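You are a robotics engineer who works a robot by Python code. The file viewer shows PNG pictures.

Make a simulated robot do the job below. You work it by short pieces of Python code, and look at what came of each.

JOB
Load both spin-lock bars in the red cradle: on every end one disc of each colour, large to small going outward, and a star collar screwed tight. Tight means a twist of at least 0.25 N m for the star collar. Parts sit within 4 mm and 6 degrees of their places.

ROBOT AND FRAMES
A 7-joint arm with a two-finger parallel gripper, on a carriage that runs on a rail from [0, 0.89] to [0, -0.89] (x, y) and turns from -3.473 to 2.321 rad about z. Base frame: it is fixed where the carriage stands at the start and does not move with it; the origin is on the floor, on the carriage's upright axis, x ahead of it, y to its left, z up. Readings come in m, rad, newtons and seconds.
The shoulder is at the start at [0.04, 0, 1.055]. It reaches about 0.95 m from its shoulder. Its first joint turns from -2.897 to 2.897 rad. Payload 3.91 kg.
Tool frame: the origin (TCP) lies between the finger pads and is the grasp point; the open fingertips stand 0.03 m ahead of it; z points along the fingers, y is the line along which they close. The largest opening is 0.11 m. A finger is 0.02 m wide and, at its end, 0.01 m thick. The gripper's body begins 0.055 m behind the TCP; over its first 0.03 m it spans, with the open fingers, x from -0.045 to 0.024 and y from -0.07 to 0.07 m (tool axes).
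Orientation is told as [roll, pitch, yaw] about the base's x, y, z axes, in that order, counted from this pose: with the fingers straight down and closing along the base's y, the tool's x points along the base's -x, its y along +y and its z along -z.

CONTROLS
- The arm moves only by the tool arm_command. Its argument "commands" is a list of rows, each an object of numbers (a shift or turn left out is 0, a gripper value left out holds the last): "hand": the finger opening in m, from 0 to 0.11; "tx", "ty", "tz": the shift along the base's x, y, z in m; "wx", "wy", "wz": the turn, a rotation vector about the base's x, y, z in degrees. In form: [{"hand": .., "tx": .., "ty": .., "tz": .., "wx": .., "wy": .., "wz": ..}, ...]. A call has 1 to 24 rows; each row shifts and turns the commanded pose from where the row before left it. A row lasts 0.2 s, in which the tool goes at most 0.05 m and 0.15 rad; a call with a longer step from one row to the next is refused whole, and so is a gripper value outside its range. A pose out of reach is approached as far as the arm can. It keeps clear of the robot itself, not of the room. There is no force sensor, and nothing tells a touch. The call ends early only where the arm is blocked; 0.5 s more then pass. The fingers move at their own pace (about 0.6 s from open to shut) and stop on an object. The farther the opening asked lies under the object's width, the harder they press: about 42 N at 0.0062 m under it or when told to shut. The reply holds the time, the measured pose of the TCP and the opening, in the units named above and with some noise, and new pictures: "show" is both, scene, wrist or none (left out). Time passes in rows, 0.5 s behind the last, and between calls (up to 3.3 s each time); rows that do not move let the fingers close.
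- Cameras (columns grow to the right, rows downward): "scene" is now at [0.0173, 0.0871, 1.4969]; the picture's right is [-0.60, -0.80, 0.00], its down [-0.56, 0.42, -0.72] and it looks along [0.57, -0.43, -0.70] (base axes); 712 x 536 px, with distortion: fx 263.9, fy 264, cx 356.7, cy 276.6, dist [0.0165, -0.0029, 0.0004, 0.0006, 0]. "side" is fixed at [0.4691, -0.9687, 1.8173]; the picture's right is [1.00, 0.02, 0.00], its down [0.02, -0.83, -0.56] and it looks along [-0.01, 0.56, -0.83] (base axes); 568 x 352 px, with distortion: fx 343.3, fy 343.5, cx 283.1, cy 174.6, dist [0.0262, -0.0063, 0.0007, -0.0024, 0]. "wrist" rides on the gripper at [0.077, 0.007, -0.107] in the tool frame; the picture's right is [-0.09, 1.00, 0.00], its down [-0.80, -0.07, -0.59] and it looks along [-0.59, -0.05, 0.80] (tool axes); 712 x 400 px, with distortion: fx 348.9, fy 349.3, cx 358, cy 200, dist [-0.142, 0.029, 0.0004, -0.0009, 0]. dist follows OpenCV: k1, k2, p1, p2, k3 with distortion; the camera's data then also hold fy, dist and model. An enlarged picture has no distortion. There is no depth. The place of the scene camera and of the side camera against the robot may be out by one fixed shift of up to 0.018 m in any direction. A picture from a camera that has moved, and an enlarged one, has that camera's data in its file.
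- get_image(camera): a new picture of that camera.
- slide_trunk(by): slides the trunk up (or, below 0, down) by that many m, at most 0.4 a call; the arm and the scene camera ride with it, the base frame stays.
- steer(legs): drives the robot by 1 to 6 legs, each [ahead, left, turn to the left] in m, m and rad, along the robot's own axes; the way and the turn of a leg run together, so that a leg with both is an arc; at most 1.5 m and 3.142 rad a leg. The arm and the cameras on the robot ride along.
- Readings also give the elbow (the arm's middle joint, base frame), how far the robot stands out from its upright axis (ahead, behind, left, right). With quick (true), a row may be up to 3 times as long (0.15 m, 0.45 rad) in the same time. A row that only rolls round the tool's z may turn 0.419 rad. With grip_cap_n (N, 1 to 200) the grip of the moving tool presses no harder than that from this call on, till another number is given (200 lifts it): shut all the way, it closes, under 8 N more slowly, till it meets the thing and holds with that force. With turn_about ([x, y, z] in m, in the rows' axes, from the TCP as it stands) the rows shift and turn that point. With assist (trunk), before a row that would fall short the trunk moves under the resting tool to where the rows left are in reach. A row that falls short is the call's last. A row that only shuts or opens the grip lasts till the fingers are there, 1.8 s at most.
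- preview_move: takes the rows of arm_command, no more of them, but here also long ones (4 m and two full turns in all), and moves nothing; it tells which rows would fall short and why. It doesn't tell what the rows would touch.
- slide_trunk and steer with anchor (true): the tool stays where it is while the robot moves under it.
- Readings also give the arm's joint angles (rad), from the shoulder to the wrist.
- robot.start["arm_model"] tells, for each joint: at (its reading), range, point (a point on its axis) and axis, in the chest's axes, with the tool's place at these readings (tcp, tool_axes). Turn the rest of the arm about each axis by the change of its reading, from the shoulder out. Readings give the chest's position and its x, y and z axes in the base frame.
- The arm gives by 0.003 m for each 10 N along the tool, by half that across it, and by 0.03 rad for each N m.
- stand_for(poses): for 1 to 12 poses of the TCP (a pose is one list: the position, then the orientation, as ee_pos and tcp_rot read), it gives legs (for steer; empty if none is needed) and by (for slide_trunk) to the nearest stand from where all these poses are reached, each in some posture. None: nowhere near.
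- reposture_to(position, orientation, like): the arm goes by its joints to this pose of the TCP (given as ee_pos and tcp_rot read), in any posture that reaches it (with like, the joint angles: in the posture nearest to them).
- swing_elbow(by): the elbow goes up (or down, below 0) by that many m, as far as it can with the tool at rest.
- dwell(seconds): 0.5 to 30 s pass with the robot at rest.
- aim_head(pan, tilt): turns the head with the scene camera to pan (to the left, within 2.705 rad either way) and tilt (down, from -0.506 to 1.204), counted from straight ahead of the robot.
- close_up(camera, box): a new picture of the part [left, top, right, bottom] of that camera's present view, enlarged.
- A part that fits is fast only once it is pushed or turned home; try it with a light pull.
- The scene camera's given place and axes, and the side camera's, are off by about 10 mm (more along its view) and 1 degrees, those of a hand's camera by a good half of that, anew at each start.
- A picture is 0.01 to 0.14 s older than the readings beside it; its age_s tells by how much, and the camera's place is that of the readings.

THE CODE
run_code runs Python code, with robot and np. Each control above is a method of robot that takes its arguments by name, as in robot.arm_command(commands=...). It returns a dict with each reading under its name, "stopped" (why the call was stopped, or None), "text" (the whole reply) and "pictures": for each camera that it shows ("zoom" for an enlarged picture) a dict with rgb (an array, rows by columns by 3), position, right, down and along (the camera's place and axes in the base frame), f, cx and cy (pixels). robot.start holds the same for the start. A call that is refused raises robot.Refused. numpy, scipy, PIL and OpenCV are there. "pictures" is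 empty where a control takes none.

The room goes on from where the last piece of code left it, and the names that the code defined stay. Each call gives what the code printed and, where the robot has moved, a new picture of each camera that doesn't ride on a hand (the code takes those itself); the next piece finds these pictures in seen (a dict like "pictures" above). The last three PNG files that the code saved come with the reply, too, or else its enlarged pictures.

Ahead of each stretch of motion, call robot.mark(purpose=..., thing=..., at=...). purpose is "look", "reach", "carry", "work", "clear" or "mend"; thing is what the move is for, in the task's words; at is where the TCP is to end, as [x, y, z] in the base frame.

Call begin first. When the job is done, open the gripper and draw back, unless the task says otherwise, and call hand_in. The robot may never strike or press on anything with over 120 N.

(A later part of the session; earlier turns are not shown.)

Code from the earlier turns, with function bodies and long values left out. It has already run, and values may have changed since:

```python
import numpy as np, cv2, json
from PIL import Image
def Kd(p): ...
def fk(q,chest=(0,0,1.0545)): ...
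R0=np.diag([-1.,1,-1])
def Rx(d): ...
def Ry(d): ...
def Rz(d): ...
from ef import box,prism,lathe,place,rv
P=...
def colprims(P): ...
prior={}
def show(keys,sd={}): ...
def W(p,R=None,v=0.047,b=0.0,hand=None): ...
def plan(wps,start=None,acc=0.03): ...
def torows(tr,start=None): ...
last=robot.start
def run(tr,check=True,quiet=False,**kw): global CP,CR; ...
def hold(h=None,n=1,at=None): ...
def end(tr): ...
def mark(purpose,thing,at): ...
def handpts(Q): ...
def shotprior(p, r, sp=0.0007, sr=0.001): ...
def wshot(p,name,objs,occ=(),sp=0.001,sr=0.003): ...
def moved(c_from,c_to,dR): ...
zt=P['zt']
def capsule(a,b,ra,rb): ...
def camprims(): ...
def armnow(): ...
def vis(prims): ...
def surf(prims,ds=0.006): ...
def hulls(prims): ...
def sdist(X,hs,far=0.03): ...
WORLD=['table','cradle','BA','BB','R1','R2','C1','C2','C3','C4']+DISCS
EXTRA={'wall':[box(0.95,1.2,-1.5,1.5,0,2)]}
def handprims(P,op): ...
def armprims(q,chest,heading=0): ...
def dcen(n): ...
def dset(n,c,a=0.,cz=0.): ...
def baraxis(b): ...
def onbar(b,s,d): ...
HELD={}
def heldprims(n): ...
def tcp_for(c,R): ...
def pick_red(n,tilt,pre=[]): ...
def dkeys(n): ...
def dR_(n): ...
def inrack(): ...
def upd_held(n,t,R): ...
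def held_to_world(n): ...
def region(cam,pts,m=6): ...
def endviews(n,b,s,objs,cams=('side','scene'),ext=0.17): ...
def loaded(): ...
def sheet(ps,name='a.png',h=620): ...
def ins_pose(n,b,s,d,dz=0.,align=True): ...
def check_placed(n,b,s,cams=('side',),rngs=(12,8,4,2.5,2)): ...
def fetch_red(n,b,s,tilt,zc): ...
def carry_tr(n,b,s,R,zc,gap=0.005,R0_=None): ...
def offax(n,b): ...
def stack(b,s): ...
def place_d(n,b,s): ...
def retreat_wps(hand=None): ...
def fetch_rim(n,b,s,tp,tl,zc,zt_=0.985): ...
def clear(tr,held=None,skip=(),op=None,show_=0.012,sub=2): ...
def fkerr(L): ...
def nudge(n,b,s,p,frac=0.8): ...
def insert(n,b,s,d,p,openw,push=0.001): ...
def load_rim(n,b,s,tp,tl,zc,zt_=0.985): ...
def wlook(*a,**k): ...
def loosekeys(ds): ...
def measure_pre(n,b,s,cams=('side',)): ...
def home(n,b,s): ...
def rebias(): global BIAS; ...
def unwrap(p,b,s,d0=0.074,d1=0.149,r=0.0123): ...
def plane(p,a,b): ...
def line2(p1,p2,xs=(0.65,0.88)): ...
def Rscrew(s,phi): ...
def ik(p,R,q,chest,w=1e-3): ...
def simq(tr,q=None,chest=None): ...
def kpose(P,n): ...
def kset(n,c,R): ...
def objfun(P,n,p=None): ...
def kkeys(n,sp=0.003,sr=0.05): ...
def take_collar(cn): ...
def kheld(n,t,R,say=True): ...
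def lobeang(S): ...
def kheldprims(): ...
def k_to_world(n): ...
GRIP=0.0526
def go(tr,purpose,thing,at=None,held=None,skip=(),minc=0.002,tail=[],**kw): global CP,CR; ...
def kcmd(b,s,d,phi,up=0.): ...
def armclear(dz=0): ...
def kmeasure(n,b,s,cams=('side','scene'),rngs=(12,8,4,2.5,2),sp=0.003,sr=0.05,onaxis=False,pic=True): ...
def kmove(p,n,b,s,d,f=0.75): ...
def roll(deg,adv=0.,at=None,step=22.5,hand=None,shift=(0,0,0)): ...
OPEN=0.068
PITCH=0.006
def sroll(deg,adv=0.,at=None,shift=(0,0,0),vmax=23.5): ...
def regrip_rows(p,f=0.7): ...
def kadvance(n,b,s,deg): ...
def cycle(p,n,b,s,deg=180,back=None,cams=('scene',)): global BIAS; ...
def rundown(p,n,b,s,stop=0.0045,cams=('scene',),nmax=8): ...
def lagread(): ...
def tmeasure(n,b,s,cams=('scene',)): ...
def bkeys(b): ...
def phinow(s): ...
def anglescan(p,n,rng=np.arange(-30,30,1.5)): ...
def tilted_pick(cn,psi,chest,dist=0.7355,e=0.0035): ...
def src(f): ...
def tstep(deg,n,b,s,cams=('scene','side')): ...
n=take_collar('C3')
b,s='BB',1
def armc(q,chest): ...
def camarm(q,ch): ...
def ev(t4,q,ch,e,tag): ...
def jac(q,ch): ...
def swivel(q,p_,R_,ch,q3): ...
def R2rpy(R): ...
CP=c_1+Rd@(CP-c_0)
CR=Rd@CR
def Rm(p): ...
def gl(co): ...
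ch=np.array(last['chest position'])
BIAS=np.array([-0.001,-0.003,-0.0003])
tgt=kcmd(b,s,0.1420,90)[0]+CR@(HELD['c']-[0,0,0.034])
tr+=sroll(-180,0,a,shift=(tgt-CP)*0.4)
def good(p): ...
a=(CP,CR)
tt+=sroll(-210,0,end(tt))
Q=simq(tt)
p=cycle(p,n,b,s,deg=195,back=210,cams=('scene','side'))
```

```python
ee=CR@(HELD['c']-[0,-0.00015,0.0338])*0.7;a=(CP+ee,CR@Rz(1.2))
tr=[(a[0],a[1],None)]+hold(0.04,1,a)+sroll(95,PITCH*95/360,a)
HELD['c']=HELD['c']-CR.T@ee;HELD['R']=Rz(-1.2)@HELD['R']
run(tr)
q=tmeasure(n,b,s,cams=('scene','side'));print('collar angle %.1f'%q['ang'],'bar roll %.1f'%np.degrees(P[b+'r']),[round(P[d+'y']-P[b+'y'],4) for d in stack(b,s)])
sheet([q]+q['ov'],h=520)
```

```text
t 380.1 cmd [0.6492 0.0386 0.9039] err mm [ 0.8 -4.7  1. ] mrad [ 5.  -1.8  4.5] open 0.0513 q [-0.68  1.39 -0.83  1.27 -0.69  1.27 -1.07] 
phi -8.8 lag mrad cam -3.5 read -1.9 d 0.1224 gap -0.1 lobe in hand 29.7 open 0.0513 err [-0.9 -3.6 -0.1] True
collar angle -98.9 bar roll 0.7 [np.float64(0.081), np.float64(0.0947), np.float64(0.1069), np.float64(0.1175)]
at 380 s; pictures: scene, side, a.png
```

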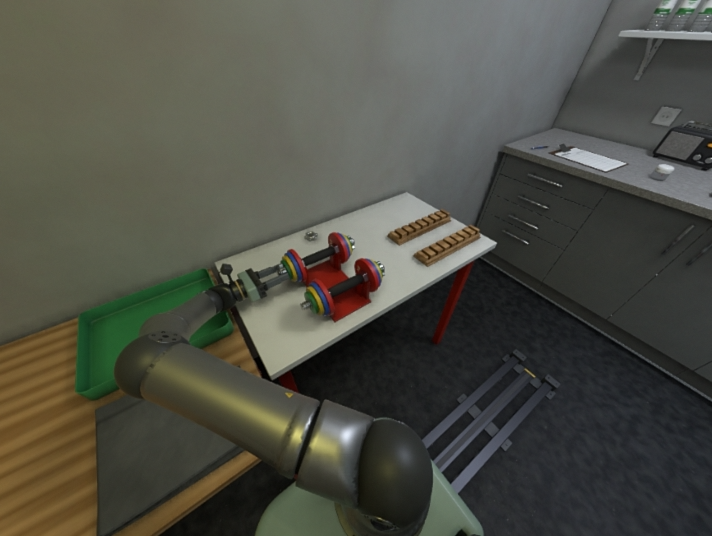

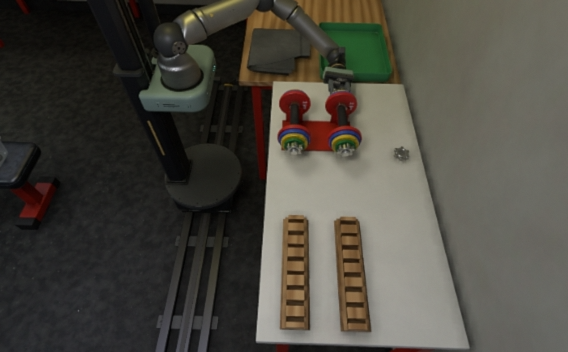

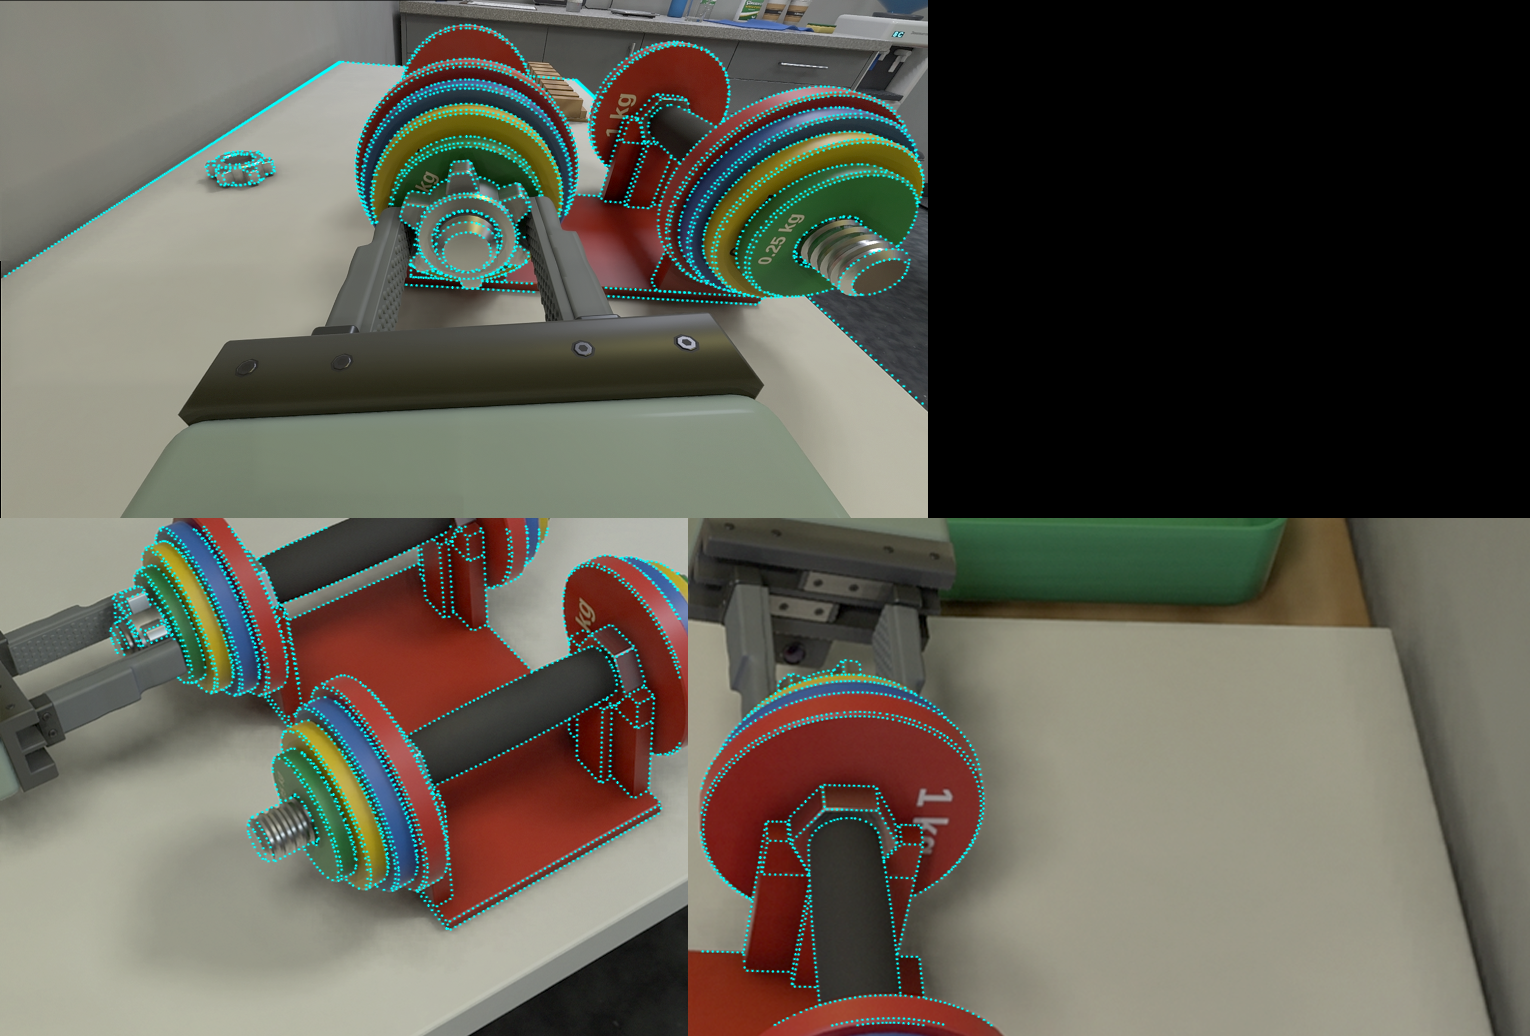

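```python
q=tstep(23,n,b,s);print([round(P[d+'y']-P[b+'y'],4) for d in stack(b,s)]);sheet([q]+q['ov'],h=520)
```

```text
phi 14.2 lag mrad cam -2.7 read -2.9 d 0.1220 gap -0.2 lobe in hand 29.6 open 0.0513 err [-1.  -3.3 -0.2] True
   collar angle -76.0 bar roll deg 0.5 bar x 0.6493 q7 -0.709
[np.float64(0.081), np.float64(0.0945), np.float64(0.1066), np.float64(0.1172)]
at 381 s; pictures: scene, side, a.png
```

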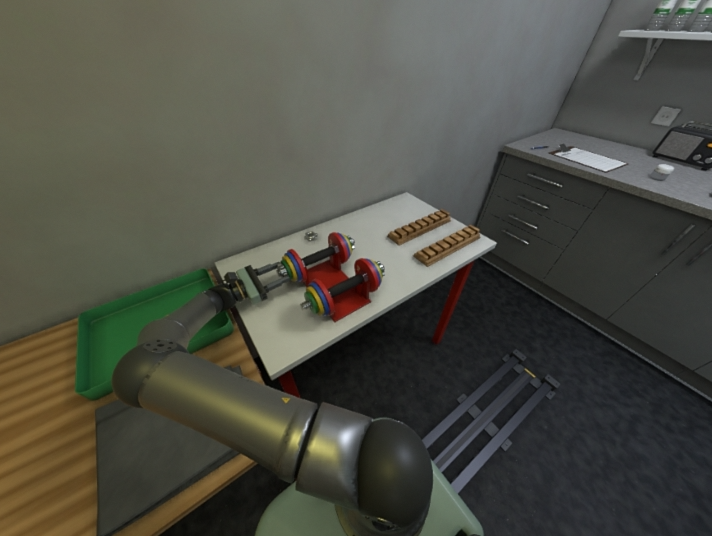

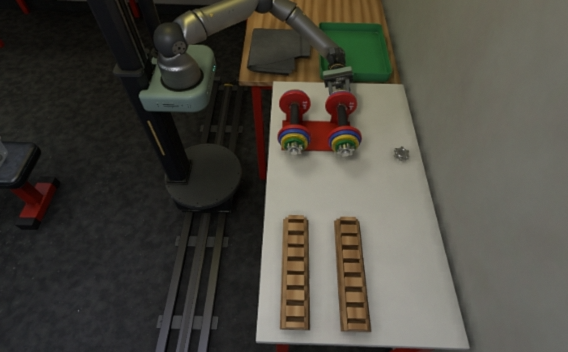

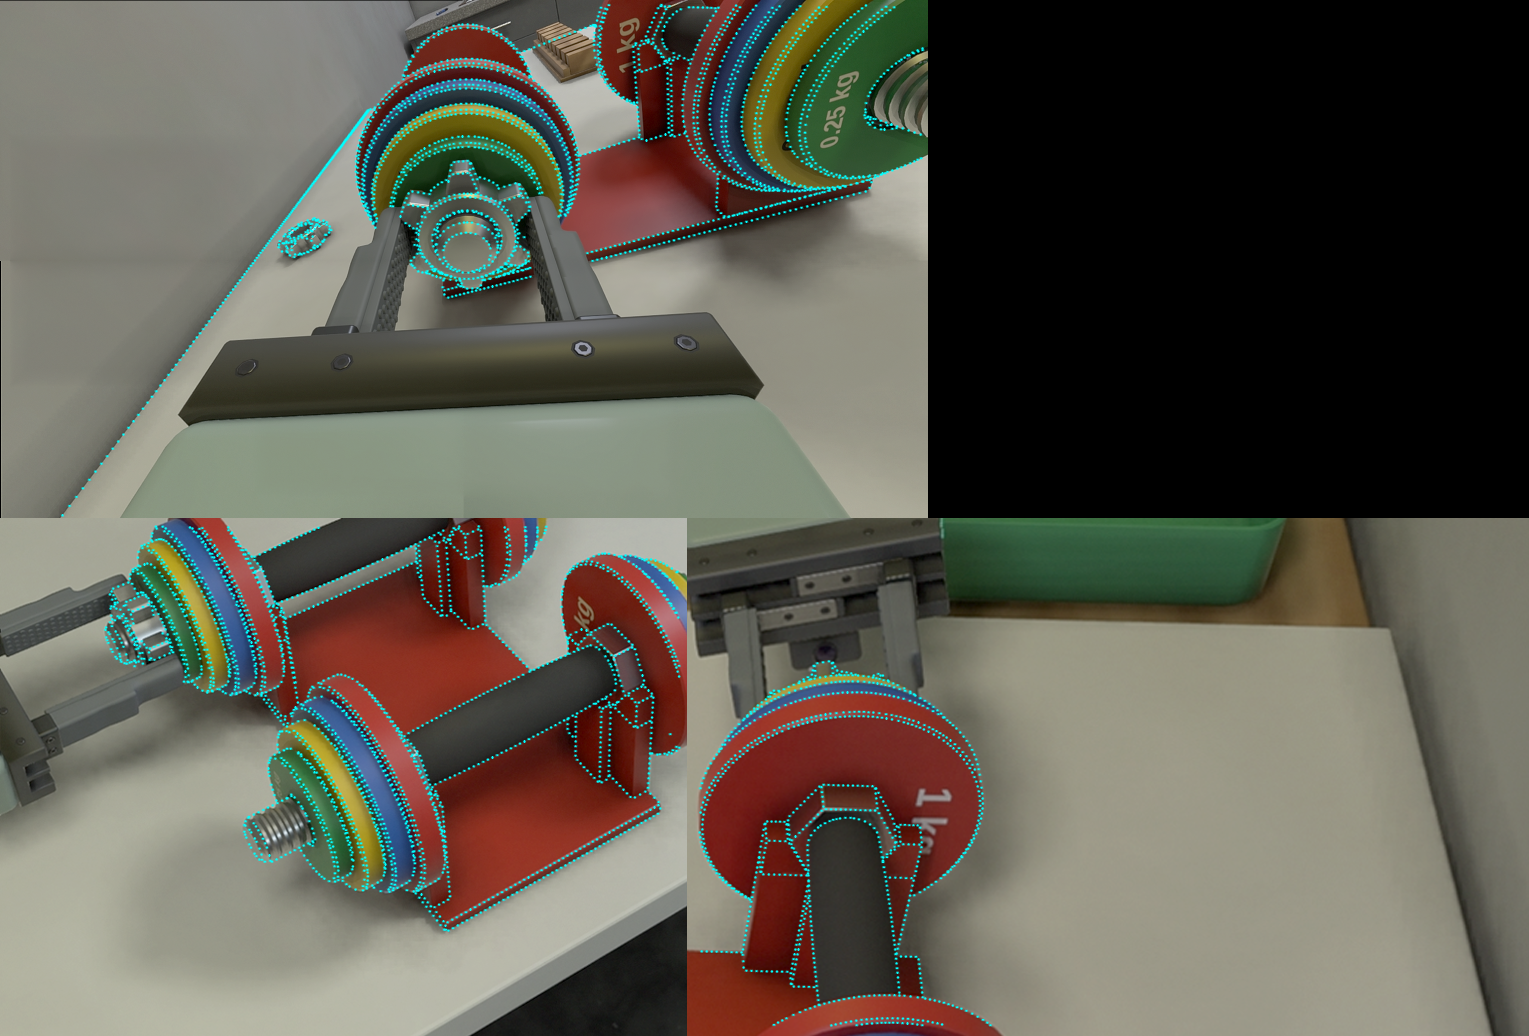

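```python
q=tstep(47,n,b,s);print([round(P[d+'y']-P[b+'y'],4) for d in stack(b,s)]);sheet([q]+q['ov'],h=520)
```

```text
phi 61.2 lag mrad cam -4.1 read -6.7 d 0.1212 gap -0.2 lobe in hand 29.8 open 0.0513 err [-1.2 -3.3 -0.5] True
   collar angle -28.7 bar roll deg 0.5 bar x 0.6494 q7 0.005
[np.float64(0.0807), np.float64(0.0937), np.float64(0.1056), np.float64(0.1164)]
at 382 s; pictures: scene, side, a.png
```

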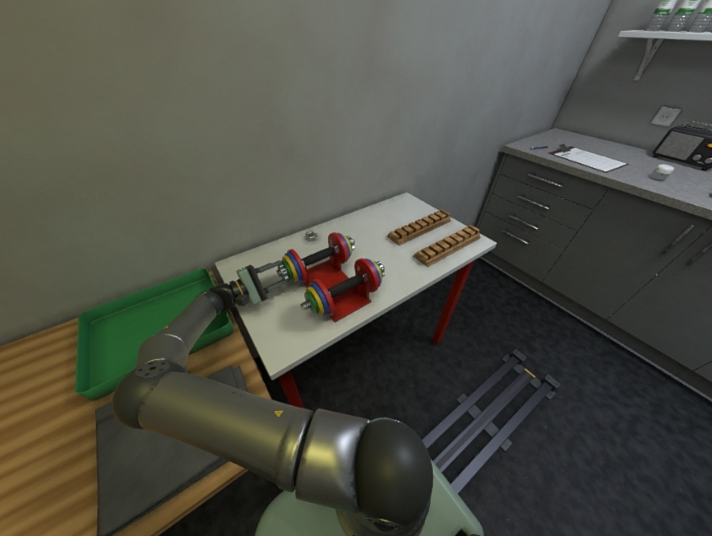

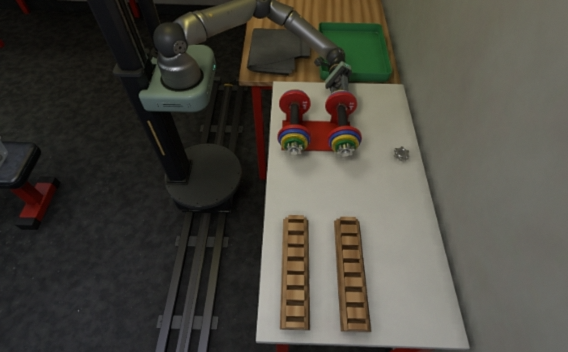

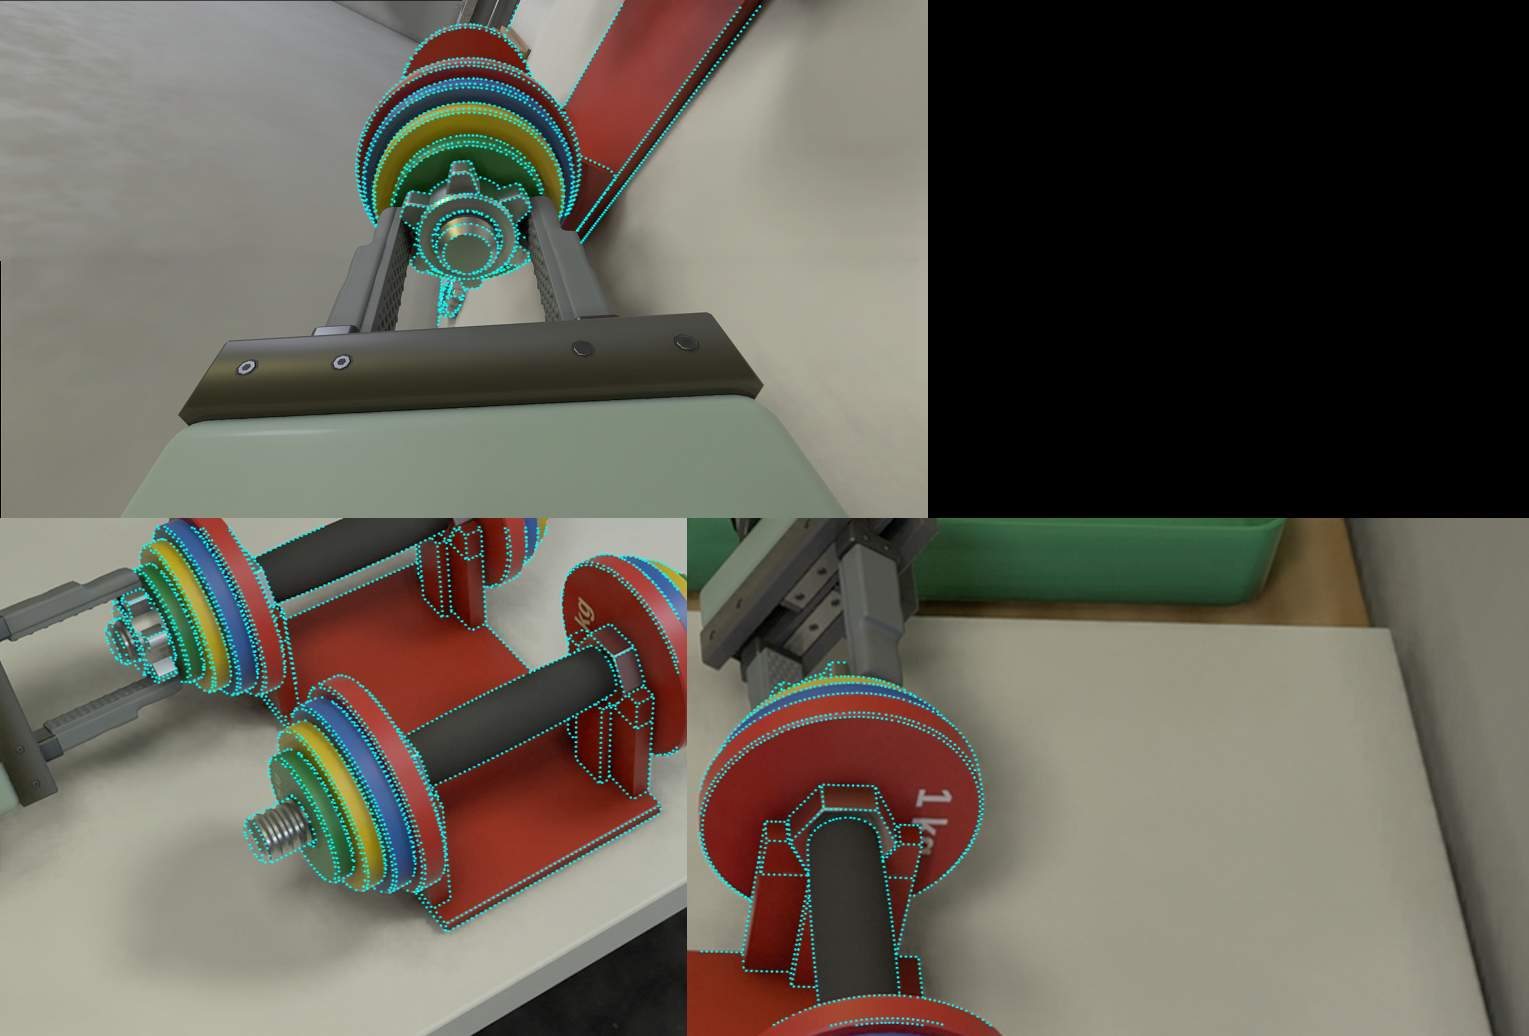

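```python
def label(cam,box):return robot.close_up(camera=cam,box=box)['pictures']['zoom']['rgb']
L0=label('side',[320,88,364,120])
q=tstep(10,n,b,s);L1=label('side',[320,88,364,120])
Image.fromarray(np.hstack([L0,L1])).save('b.png')
```

```text
phi 71.2 lag mrad cam 16.3 read 18.9 d 0.1210 gap -0.2 lobe in hand 29.9 open 0.051 err [-1.4 -3.1 -0.6] True
   collar angle -19.9 bar roll deg 0.3 bar x 0.6492 q7 0.136
at 382 s; pictures: scene, side, a.png, b.png
```

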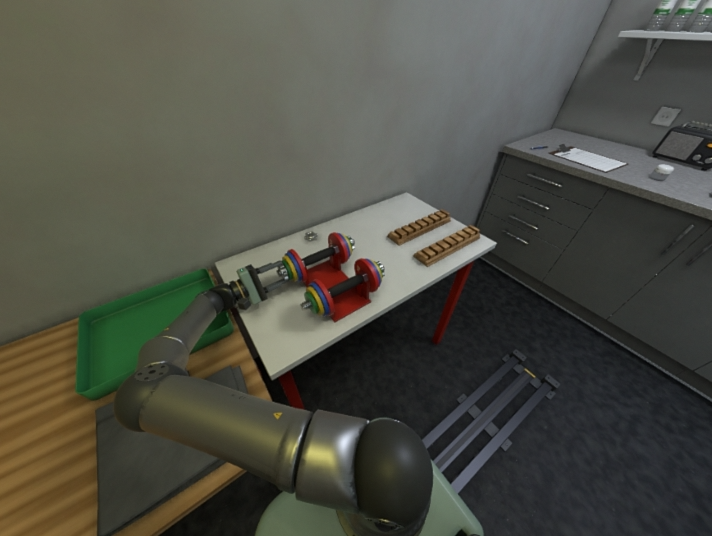

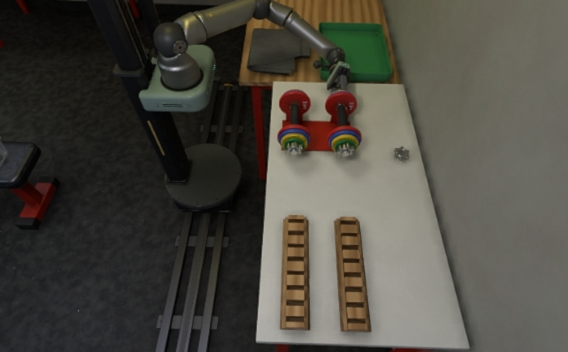

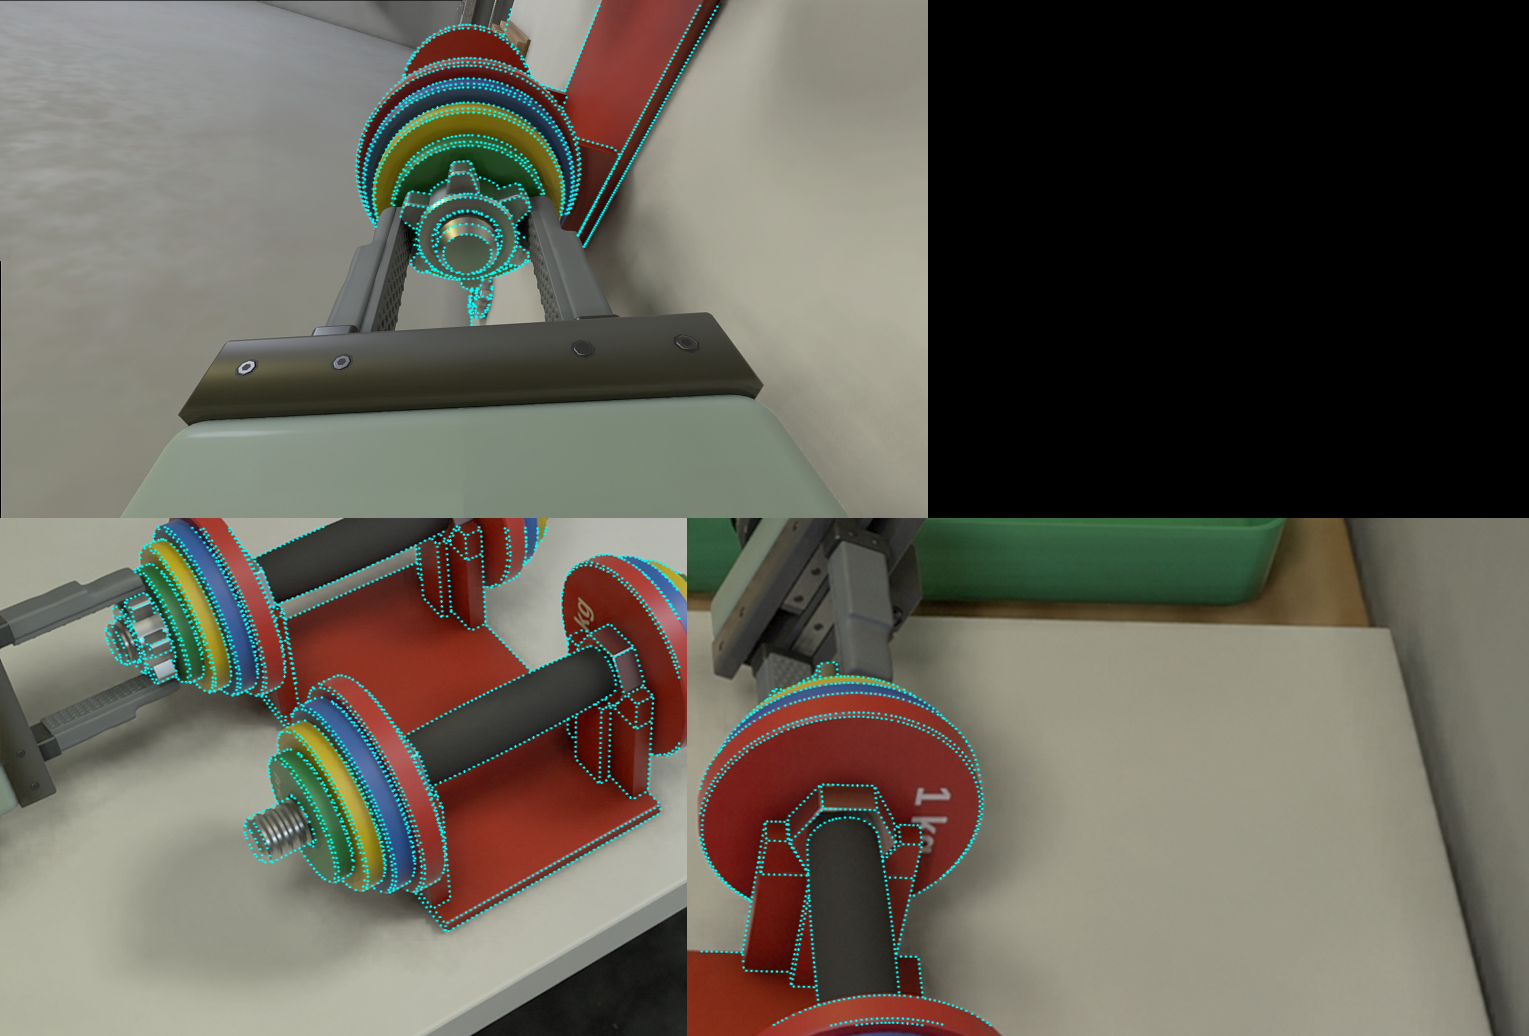

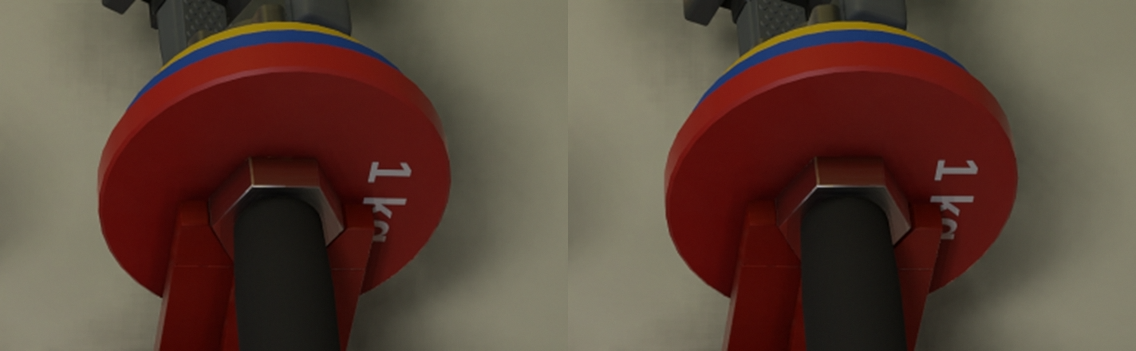

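```python
mark('clear','star collar',CP)
tr=roll(-1.6);tr+=hold(OPEN,1,end(tr));run(tr)
p=kmeasure(n,b,s,cams=('scene','side'),pic=False);BIAS=(BIAS+p['err'])/2;print(BIAS)
ch=np.array(last['chest position'])
print(np.degrees(P['C1yaw'])%60)
g,Rp,tl_=tilted_pick('C1',-11.3,ch);Rp=Rp@Rz(180);print(g,tl_)
def armc(q,chest,lim=0.04):
    X=surf(armprims(q,chest,last['chest axes'][0][1])[1:],0.012);hs={m:hulls(objfun(P,m)) for m in WORLD};hs.update({m:hulls(v) for m,v in EXTRA.items()})
    ds={m:sdist(X,h,0.05) for m,h in hs.items()};return {m:round(d*1000) for m,d in ds.items() if d<lim}
gc=g-BIAS+[0,0,0.0018];pre=gc-Rp[:,2]*0.02+[0,0,0.012]
Rmid=Rz(90)@Ry(20)@R0
for nm,Rmid in(('a',Rx(-35)@Rz(90)@R0),('b',Rx(-10)@Ry(-15)@Rz(100)@R0)):
    tr=plan([W(CP+[0.002,0.04,0.012],CR,b=0.025),W([0.76,0.05,0.96],Rmid,b=0.12),W(pre-Rp[:,2]*0.03+[0,0.01,0.015],Rp,b=0.03),W(pre,Rp,v=0.03)])
    clear(tr,show_=0.03);Q=simq(tr);print(Q[::3].round(2));print(Q[-1].round(2))
    print([(i,armc(Q[i,:7],ch,0.03)) for i in range(0,len(tr),3)],armc(Q[-1,:7],ch),min(camarm(q_[:7],ch)[2] for q_ in Q))
    t1=plan([W(gc,Rp,v=0.02)],start=end(tr));Q1=simq(t1,Q[-1,:7]);print(Q1[-1].round(2),armc(Q1[-1,:7],ch),fk(Q1[-1,:7],ch)[2][[3,5]])
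```

```text
t 383.3 cmd [0.6492 0.0373 0.9039] err mm [-2.  -4.1  1.9] mrad [-5.8 -2.1  2.8] open 0.0679 q [-0.78  1.54 -1.09  1.26 -0.39  1.18  0.13] 
W201 n 2085 med|r| 0.26; sC202 n 1978 med|r| 0.23; side n 470 med|r| 0.30; 
tool err mm [-2.2 -2.8  0.1] mrad [-4.1 -3.   1.5]
collar: face at 0.1210 (27.7 mm past the tip, -0.3 mm to the green disc) off axis [-0.1 -0.   0. ] tilt deg [-0.2 -0.   0.2] angle -21.0
collar in hand mm [-1.7  0.4 34. ] axis [0.002 0.009 1.   ] lobe angle 29.2
BBx 0.6494, BBy -0.1205, BByaw 0.0042
[-0.0016 -0.0025 -0.    ]
18.65577868463926
[ 0.8485 -0.1964  0.8484] 38.5
rows 23 clear: hand-K3 4.0@0, hand-BB 10.0@5, hand-D21g 14.4@0, hand-tray 16.2@0, hand-C1 19.0@22, hand-D23y 24.4@0, hand-D22r 27.0@13, hand-table 28.6@0, hand-D20b 28.7@12
[[-0.8   1.53 -1.08  1.23 -0.39  1.24  0.11  0.  ]
 [-0.77  1.34 -0.97  1.25 -0.42  1.09 -0.22  0.  ]
 [-0.63  1.17 -0.8   1.2  -0.41  1.02 -0.64  0.  ]
 [-0.4   1.1  -0.57  0.98 -0.32  1.14 -1.13  0.  ]
 [-0.21  1.09 -0.4   0.87 -0.29  1.11 -1.61  0.  ]
 [-0.07  1.01 -0.3   1.05 -0.36  0.71 -2.    0.  ]
 [ 0.22  1.   -0.02  1.07 -0.37  0.46 -2.55  0.  ]
 [ 0.51  1.22  0.39  0.78 -0.37  0.52 -3.18  0.  ]]
[ 0.5   1.29  0.4   0.69 -0.37  0.55 -3.21  0.  ]
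[(0, {'tray': 18}), (3, {}), (6, {}), (9, {}), (12, {}), (15, {}), (18, {}), (21, {})] {} 15
[ 0.47  1.41  0.42  0.5  -0.37  0.61 -3.25  0.  ] {'D25r': 35} [[ 0.3867 -0.0617  1.0826]
 [ 0.7249 -0.1689  1.0106]]
rows 23 clear: hand-K3 3.9@0, hand-BB 10.7@4, hand-D21g 14.8@0, hand-tray 16.3@0, hand-C1 19.0@22, hand-D23y 24.8@0, hand-D22r 27.6@14, hand-table 28.7@0
[[-0.8   1.53 -1.08  1.23 -0.39  1.24  0.11  0.  ]
 [-0.84  1.33 -1.01  1.38 -0.44  0.92 -0.12  0.  ]
 [-0.73  1.08 -0.85  1.47 -0.49  0.66 -0.46  0.  ]
 [-0.42  0.87 -0.5   1.41 -0.43  0.61 -0.98  0.  ]
 [-0.05  0.86 -0.1   1.19 -0.27  0.76 -1.59  0.  ]
 [ 0.16  0.93  0.06  1.1  -0.32  0.7  -2.11  0.  ]
 [ 0.36  1.01  0.21  1.05 -0.4   0.54 -2.6   0.  ]
 [ 0.53  1.23  0.45  0.78 -0.46  0.53 -3.14  0.  ]]
[ 0.52  1.3   0.47  0.69 -0.46  0.56 -3.17  0.  ]
[(0, {'tray': 18}), (3, {}), (6, {}), (9, {}), (12, {}), (15, {}), (18, {}), (21, {})] {} 15
[ 0.48  1.42  0.49  0.5  -0.45  0.61 -3.22  0.  ] {'D25r': 35} [[ 0.3855 -0.0646  1.081 ]
 [ 0.7249 -0.1689  1.0106]]
at 383 s; pictures: scene, side, 2011_zoom.png, 2012_zoom.png, 2013_zoom.png
```

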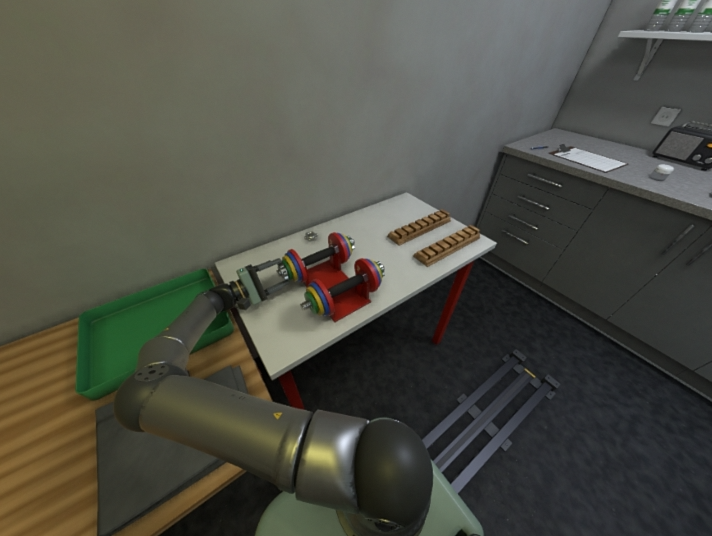

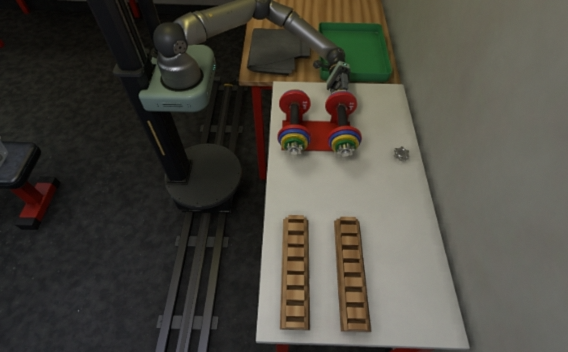

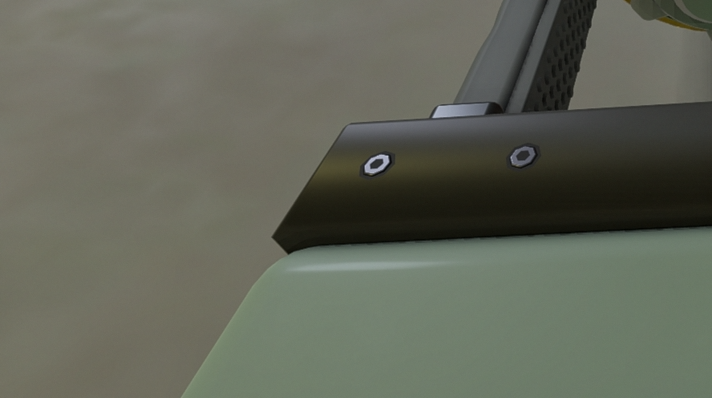

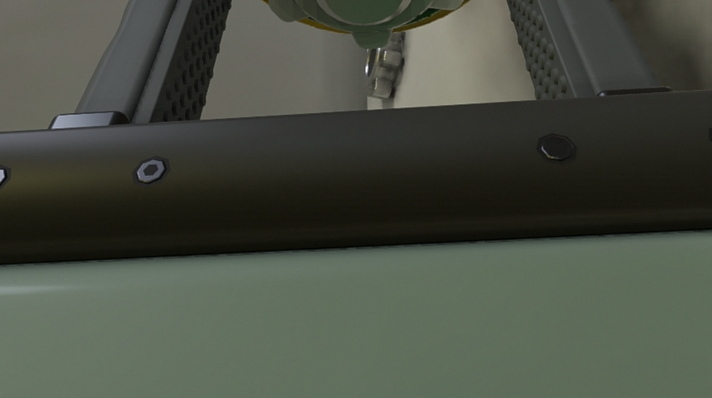

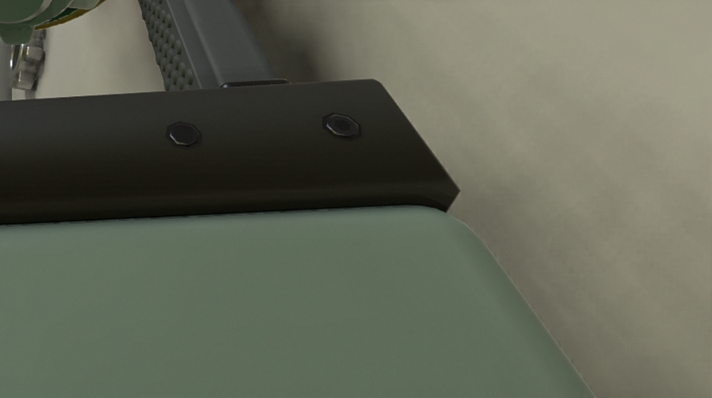

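```python
Rmid=Rx(-25)@Ry(-8)@Rz(95)@R0
tr=plan([W(CP+[0.0,0.048,0.004],CR,b=0.022),W([0.765,0.06,0.955],Rmid,b=0.12),W(pre-Rp[:,2]*0.03+[0,0.01,0.015],Rp,b=0.03),W(pre,Rp,v=0.03)])
clear(tr,show_=0.03);Q=simq(tr);t1=plan([W(gc,Rp,v=0.02)],start=end(tr));clear(tr+t1,show_=0.01);qg=simq(t1,Q[-1,:7])[-1,:7]
print(robot.preview_move(commands=torows(tr[:24]))['text'][:200],len(tr))
cC=np.array([P['C1x'],P['C1y'],zt]);SC=rv([0,0,P['C1yaw']])@rv([np.pi/2,0,0])
hc=Rp.T@(cC-(gc+BIAS));hR=Rp.T@SC;print(hc,lobeang(hR));heldp=place(colprims(P),hc,hR)
sv=(CP.copy(),CR.copy());HELD.update(c=np.array([0,0,0.0335]))
for sx,sy,yaw in((0.745,0.10,0),(0.70,0.105,0),(0.60,0.11,0)):
    Rt=Rz(yaw)@Ry(-38.5)@R0@Rz(180);Rv=Rz(yaw+180)@R0
    sd_=np.array([sx,sy,zt+0.001])-Rt@hc-BIAS
    wp=[W(gc+[-0.012,0.02,0.04],Rp,b=0.03)]+([W([0.79,0.09,0.89],Rt,b=0.08)] if sx<0.72 else [])+[W(sd_+[0.005,-0.005,0.035],Rt,b=0.03),W(sd_,Rt,v=0.015)]
    t2=plan(wp,start=(gc,Rp));CP,CR=gc,Rp;clear(t2,heldp,skip=['C1'],op=0.057,show_=0.03)
    gv=np.array([sx,sy,zt+0.0335])-BIAS;t3=plan([W(gv,Rv)],start=end(t2))
    e=kcmd('BA',1,P['bL']+0.003,-90);e0=kcmd('BA',1,P['bL']+0.03,-90)
    t4=plan([W(gv+[-0.01,0,0.05],Rv,b=0.04),W(e0[0]+[0.004,0,0.008],e0[1],b=0.02),W(*e,v=0.02)],start=(gv,Rv))
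    CP,CR=gv,Rv;clear(t4,place(colprims(P),np.array([0,0,0.0335]),Rx(-90)),skip=['C1'],op=0.057,show_=0.03);CP,CR=sv
    Q2=simq(t2+t3,qg);print(sx,len(t2),Q2[[len(t2)-1,-1]].round(2).tolist(),[armc(q_[:7],ch,0.03) for q_ in Q2[:len(t2):3]])
    Q=ev(t4,Q2[-1,:7],ch,e,sx)
    for i in(len(t4)-1,len(t4)+8):print('  elbow',fk(Q[i,:7],ch)[2][3].round(3),armc(Q[i,:7],ch,0.05))
```

```text
rows 23 clear: hand-K3 6.1@0, hand-tray 13.9@0, hand-D21g 14.9@0, hand-BB 18.4@5, hand-C1 19.0@22, hand-D23y 24.9@0, hand-table 26.3@0
rows 25 clear: hand-table 2.3@24, hand-C1 5.7@24, hand-K3 6.1@0
every row is in reach 23
[-0.007  -0.      0.0353] 0.03460796477106953
rows 10 clear: hand-D22r -5.5@4, hand-D20b -3.0@5, hand-D23y -1.7@5, held-table 1.0@9, hand-K3 1.6@6, hand-D21g 1.8@5, hand-table 3.3@9, hand-BB 14.2@8, hand-cradle 23.7@4
rows 14 clear: held-BA 5.6@13, held-table 10.5@0, hand-table 14.0@0, hand-BA 18.1@13, hand-BB 19.7@5, hand-K3 28.8@6, held-BB 29.0@6, held-D12g 29.4@13
0.745 10 [[-0.03, 0.87, -0.03, 1.62, -0.41, -0.02, -2.71, 0.0], [0.12, 1.18, 0.34, 0.84, -0.34, 1.16, -2.99, 0.0]] [{}, {}, {}, {}]
0.745 14 [[-0.62, 1.01, -0.29, 1.87, -1.06, 1.49, -1.93], [-1.04, 1.25, -0.84, 1.87, -0.64, 1.13, 0.89]] maxJ6 1.51 cam 14 cam on way 18
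  elbow [0.324 0.285 1.229] {'wood': 48}
  elbow [0.251 0.4   1.152] {'wood': 48}
rows 11 clear: held-table 1.0@10, hand-table 3.3@10, hand-D22r 14.7@4, hand-BB 15.7@8, hand-D20b 18.0@4, hand-D23y 21.8@5, hand-K3 21.9@8
rows 14 clear: held-BA 5.6@13, held-table 10.5@0, hand-table 14.0@0, hand-BA 18.1@13, hand-BB 24.5@4, held-D12g 29.4@13
0.7 11 [[-0.12, 0.79, -0.13, 1.8, -0.41, -0.13, -2.66, 0.0], [0.17, 1.04, 0.37, 1.15, -0.37, 1.01, -2.92, 0.0]] [{}, {}, {}, {}]
0.7 14 [[-0.58, 1.0, -0.24, 1.87, -1.08, 1.51, -1.91], [-0.99, 1.21, -0.77, 1.87, -0.71, 1.17, 0.95]] maxJ6 1.54 cam 13 cam on way 18
  elbow [0.329 0.275 1.231] {'wood': 48}
  elbow [0.261 0.387 1.167] {'wood': 47}
rows 13 clear: held-table 1.0@12, hand-table 3.3@12, hand-BB 13.4@8, hand-D22r 14.6@4, hand-D20b 18.0@4, hand-K3 19.3@8, hand-D23y 21.3@5, hand-D21g 28.2@7, hand-BA 29.4@12
rows 14 clear: held-BA 5.6@13, held-table 10.5@0, hand-table 14.0@0, hand-BA 18.1@13, held-D12g 29.4@13
0.6 13 [[-0.28, 0.67, -0.28, 2.15, -0.3, -0.34, -2.7, 0.0], [0.23, 0.81, 0.36, 1.63, -0.38, 0.77, -2.83, 0.0]] [{}, {}, {}, {}, {}]
0.6 14 [[-0.56, 1.0, -0.22, 1.87, -1.1, 1.53, -1.9], [-0.96, 1.18, -0.73, 1.87, -0.75, 1.2, 0.98]] maxJ6 1.56 cam 13 cam on way 18
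  elbow [0.332 0.269 1.233] {'wood': 48}
  elbow [0.268 0.379 1.175] {'wood': 47}
at 383 s; pictures: scene, side
```

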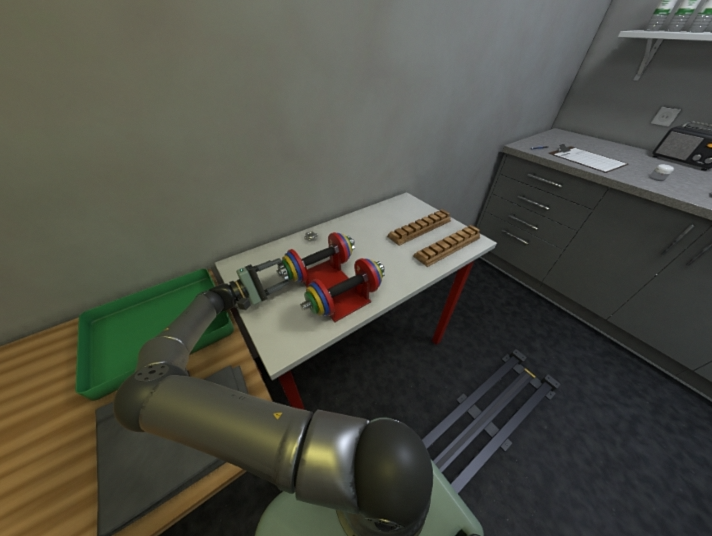

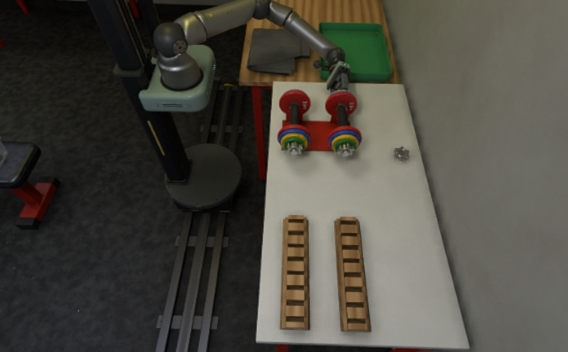

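```python
go(tr,'reach','star collar',at=g)
for k_ in('C1x','C1y'):prior[k_]=(P[k_],0.003)
prior['C1yaw']=(P['C1yaw'],0.1);print(P['C1x'],P['C1y'],P['C1yaw'])
objs=['table','cradle','R1','R2','BA','BB','K4','K2','K3','C1']+loaded()
c=np.array([P['C1x'],P['C1y'],zt]);pts=[c+d for d in np.vstack([np.eye(3),-np.eye(3)])*0.06]+[CP];ov=[]
for cam in('side',):
    o=region(cam,pts,1)
    if o is not None:o.update(objs=objs,occ=['hand','arm'],name=cam);ov.append(o)
p,t,R=wlook(objs,['C1x','C1y','C1yaw'],others=ov)
show(['C1x','C1y','C1yaw']);sheet([p]+ov,h=520);armclear()
```

```text
rows 23 clear: hand-K3 6.1@0
t 389.2 cmd [ 0.8379 -0.1914  0.8779] err mm [-0.7 -3.5  0.2] mrad [ 4.8 -4.1  1. ] open 0.0679 q [ 0.64  1.39  0.88  0.67 -0.98  0.66 -3.01] 
0.8646604839865082 -0.19958426746874927 -1.7687903398228635
W203 n 516 med|r| 0.16; side n 167 med|r| 0.18; 
tool err mm [-1.4 -3.6  0.3] mrad [ 0.6  1.  -1.6]
C1x 0.8647, C1y -0.1997, C1yaw -1.7697
arm clear {'D25r': 48}
at 389 s; pictures: scene, side, a.png
```

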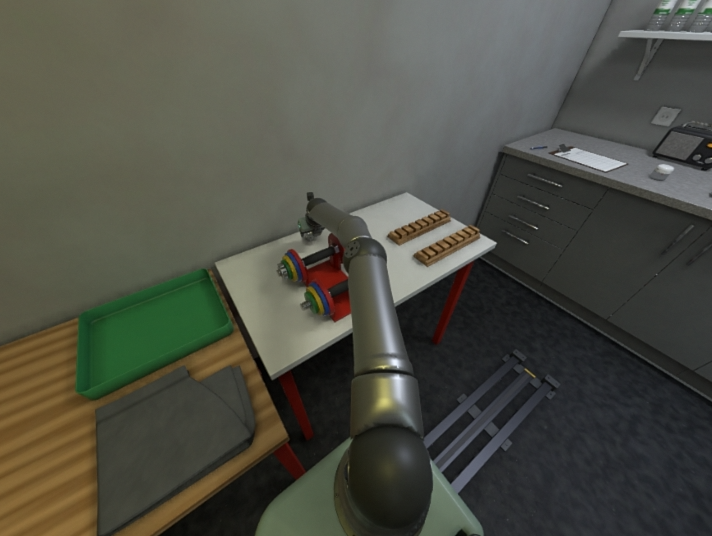

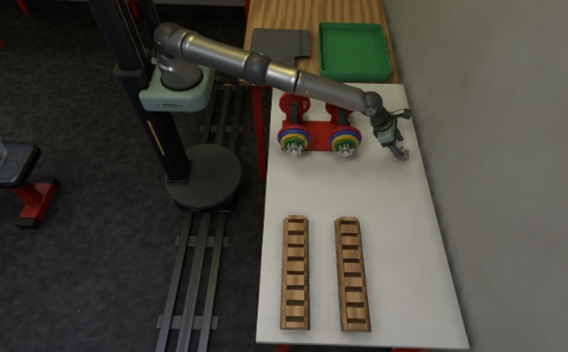

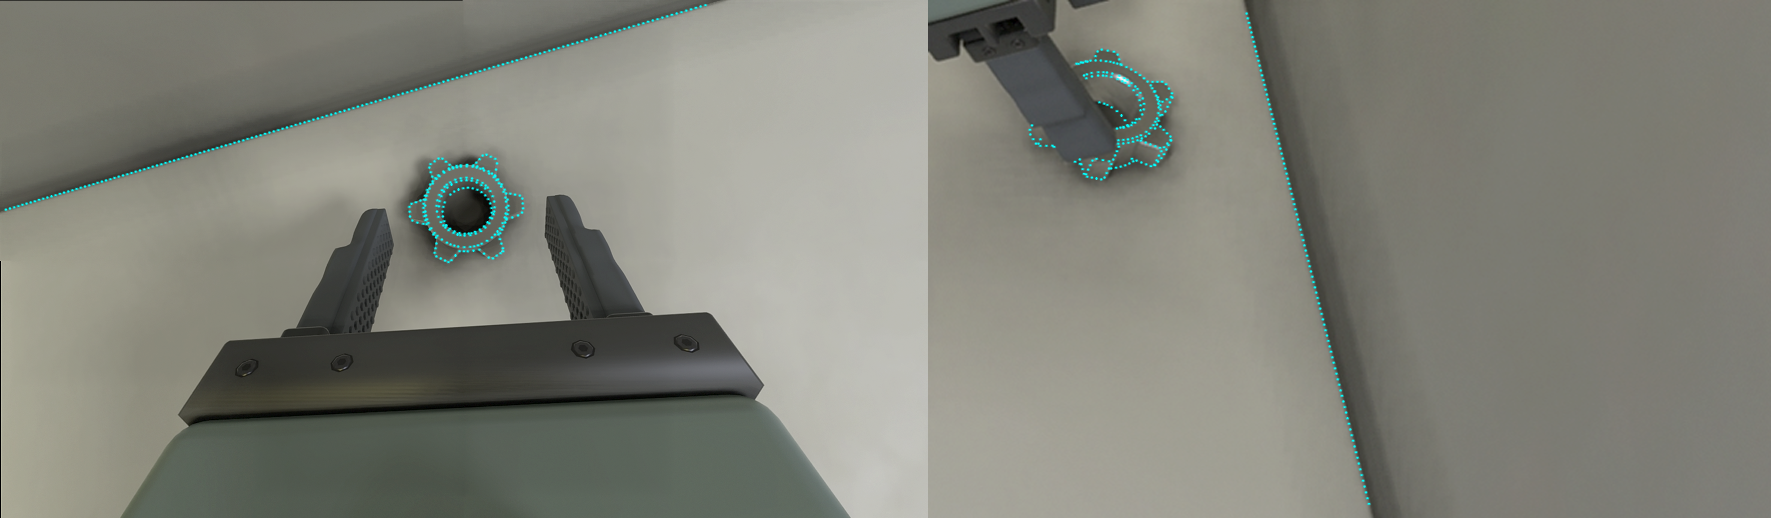

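```python
BIAS=(BIAS+p['err'])/2
gc=g-BIAS+[0.002,-0.0004,0.0011]
t1=plan([W(gc,Rp,v=0.02)]);Q1=simq(t1);print(Q1[-1].round(2),armc(Q1[-1,:7],ch,0.05))
go(t1,'reach','star collar',at=g,minc=0.001,tail=hold(GRIP,1,end(t1)))
n=take_collar('C1');objs[objs.index('C1')]=n
p,t,R=wlook(objs,kkeys(n,0.002,0.03))
kheld(n,t,R);print(kpose(P,n)[0]);sheet([p],h=620)
```

```text
[ 0.55  1.5   0.92  0.46 -0.96  0.69 -3.11  0.  ] {'D24b': 46, 'D25r': 34}
rows 2 clear: hand-table 1.6@1, hand-C1 5.7@1
Traceback (most recent call last):
  File "code138", line 4, in <module>
    go(t1,'reach','star collar',at=g,minc=0.001,tail=hold(GRIP,1,end(t1)))
    ~~^^^^^^^^^^^^^^^^^^^^^^^^^^^^^^^^^^^^^^^^^^^^^^^^^^^^^^^^^^^^^^^^^^^^
  File "code66", line 11, in go
    mark(purpose,thing,tr[-1][0] if at is None else at);return run(tr+tail,**kw)
                                                               ~~~^^^^^^^^^^^^^^
  File "code21", line 45, in run
    if 'every row is in reach' not in t:raise RuntimeError(t)
                                        ^^^^^^^^^^^^^^^^^^^^^
RuntimeError: would fall short: row 2 (row 2: joint 7 at its end (1 is at the shoulder); short by 0.006 m and 0.0 rad; another posture of the arm reaches the last pose; with assist the robot looks for a place from which the rows are in reach)
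at 389 s; pictures: scene, side
```

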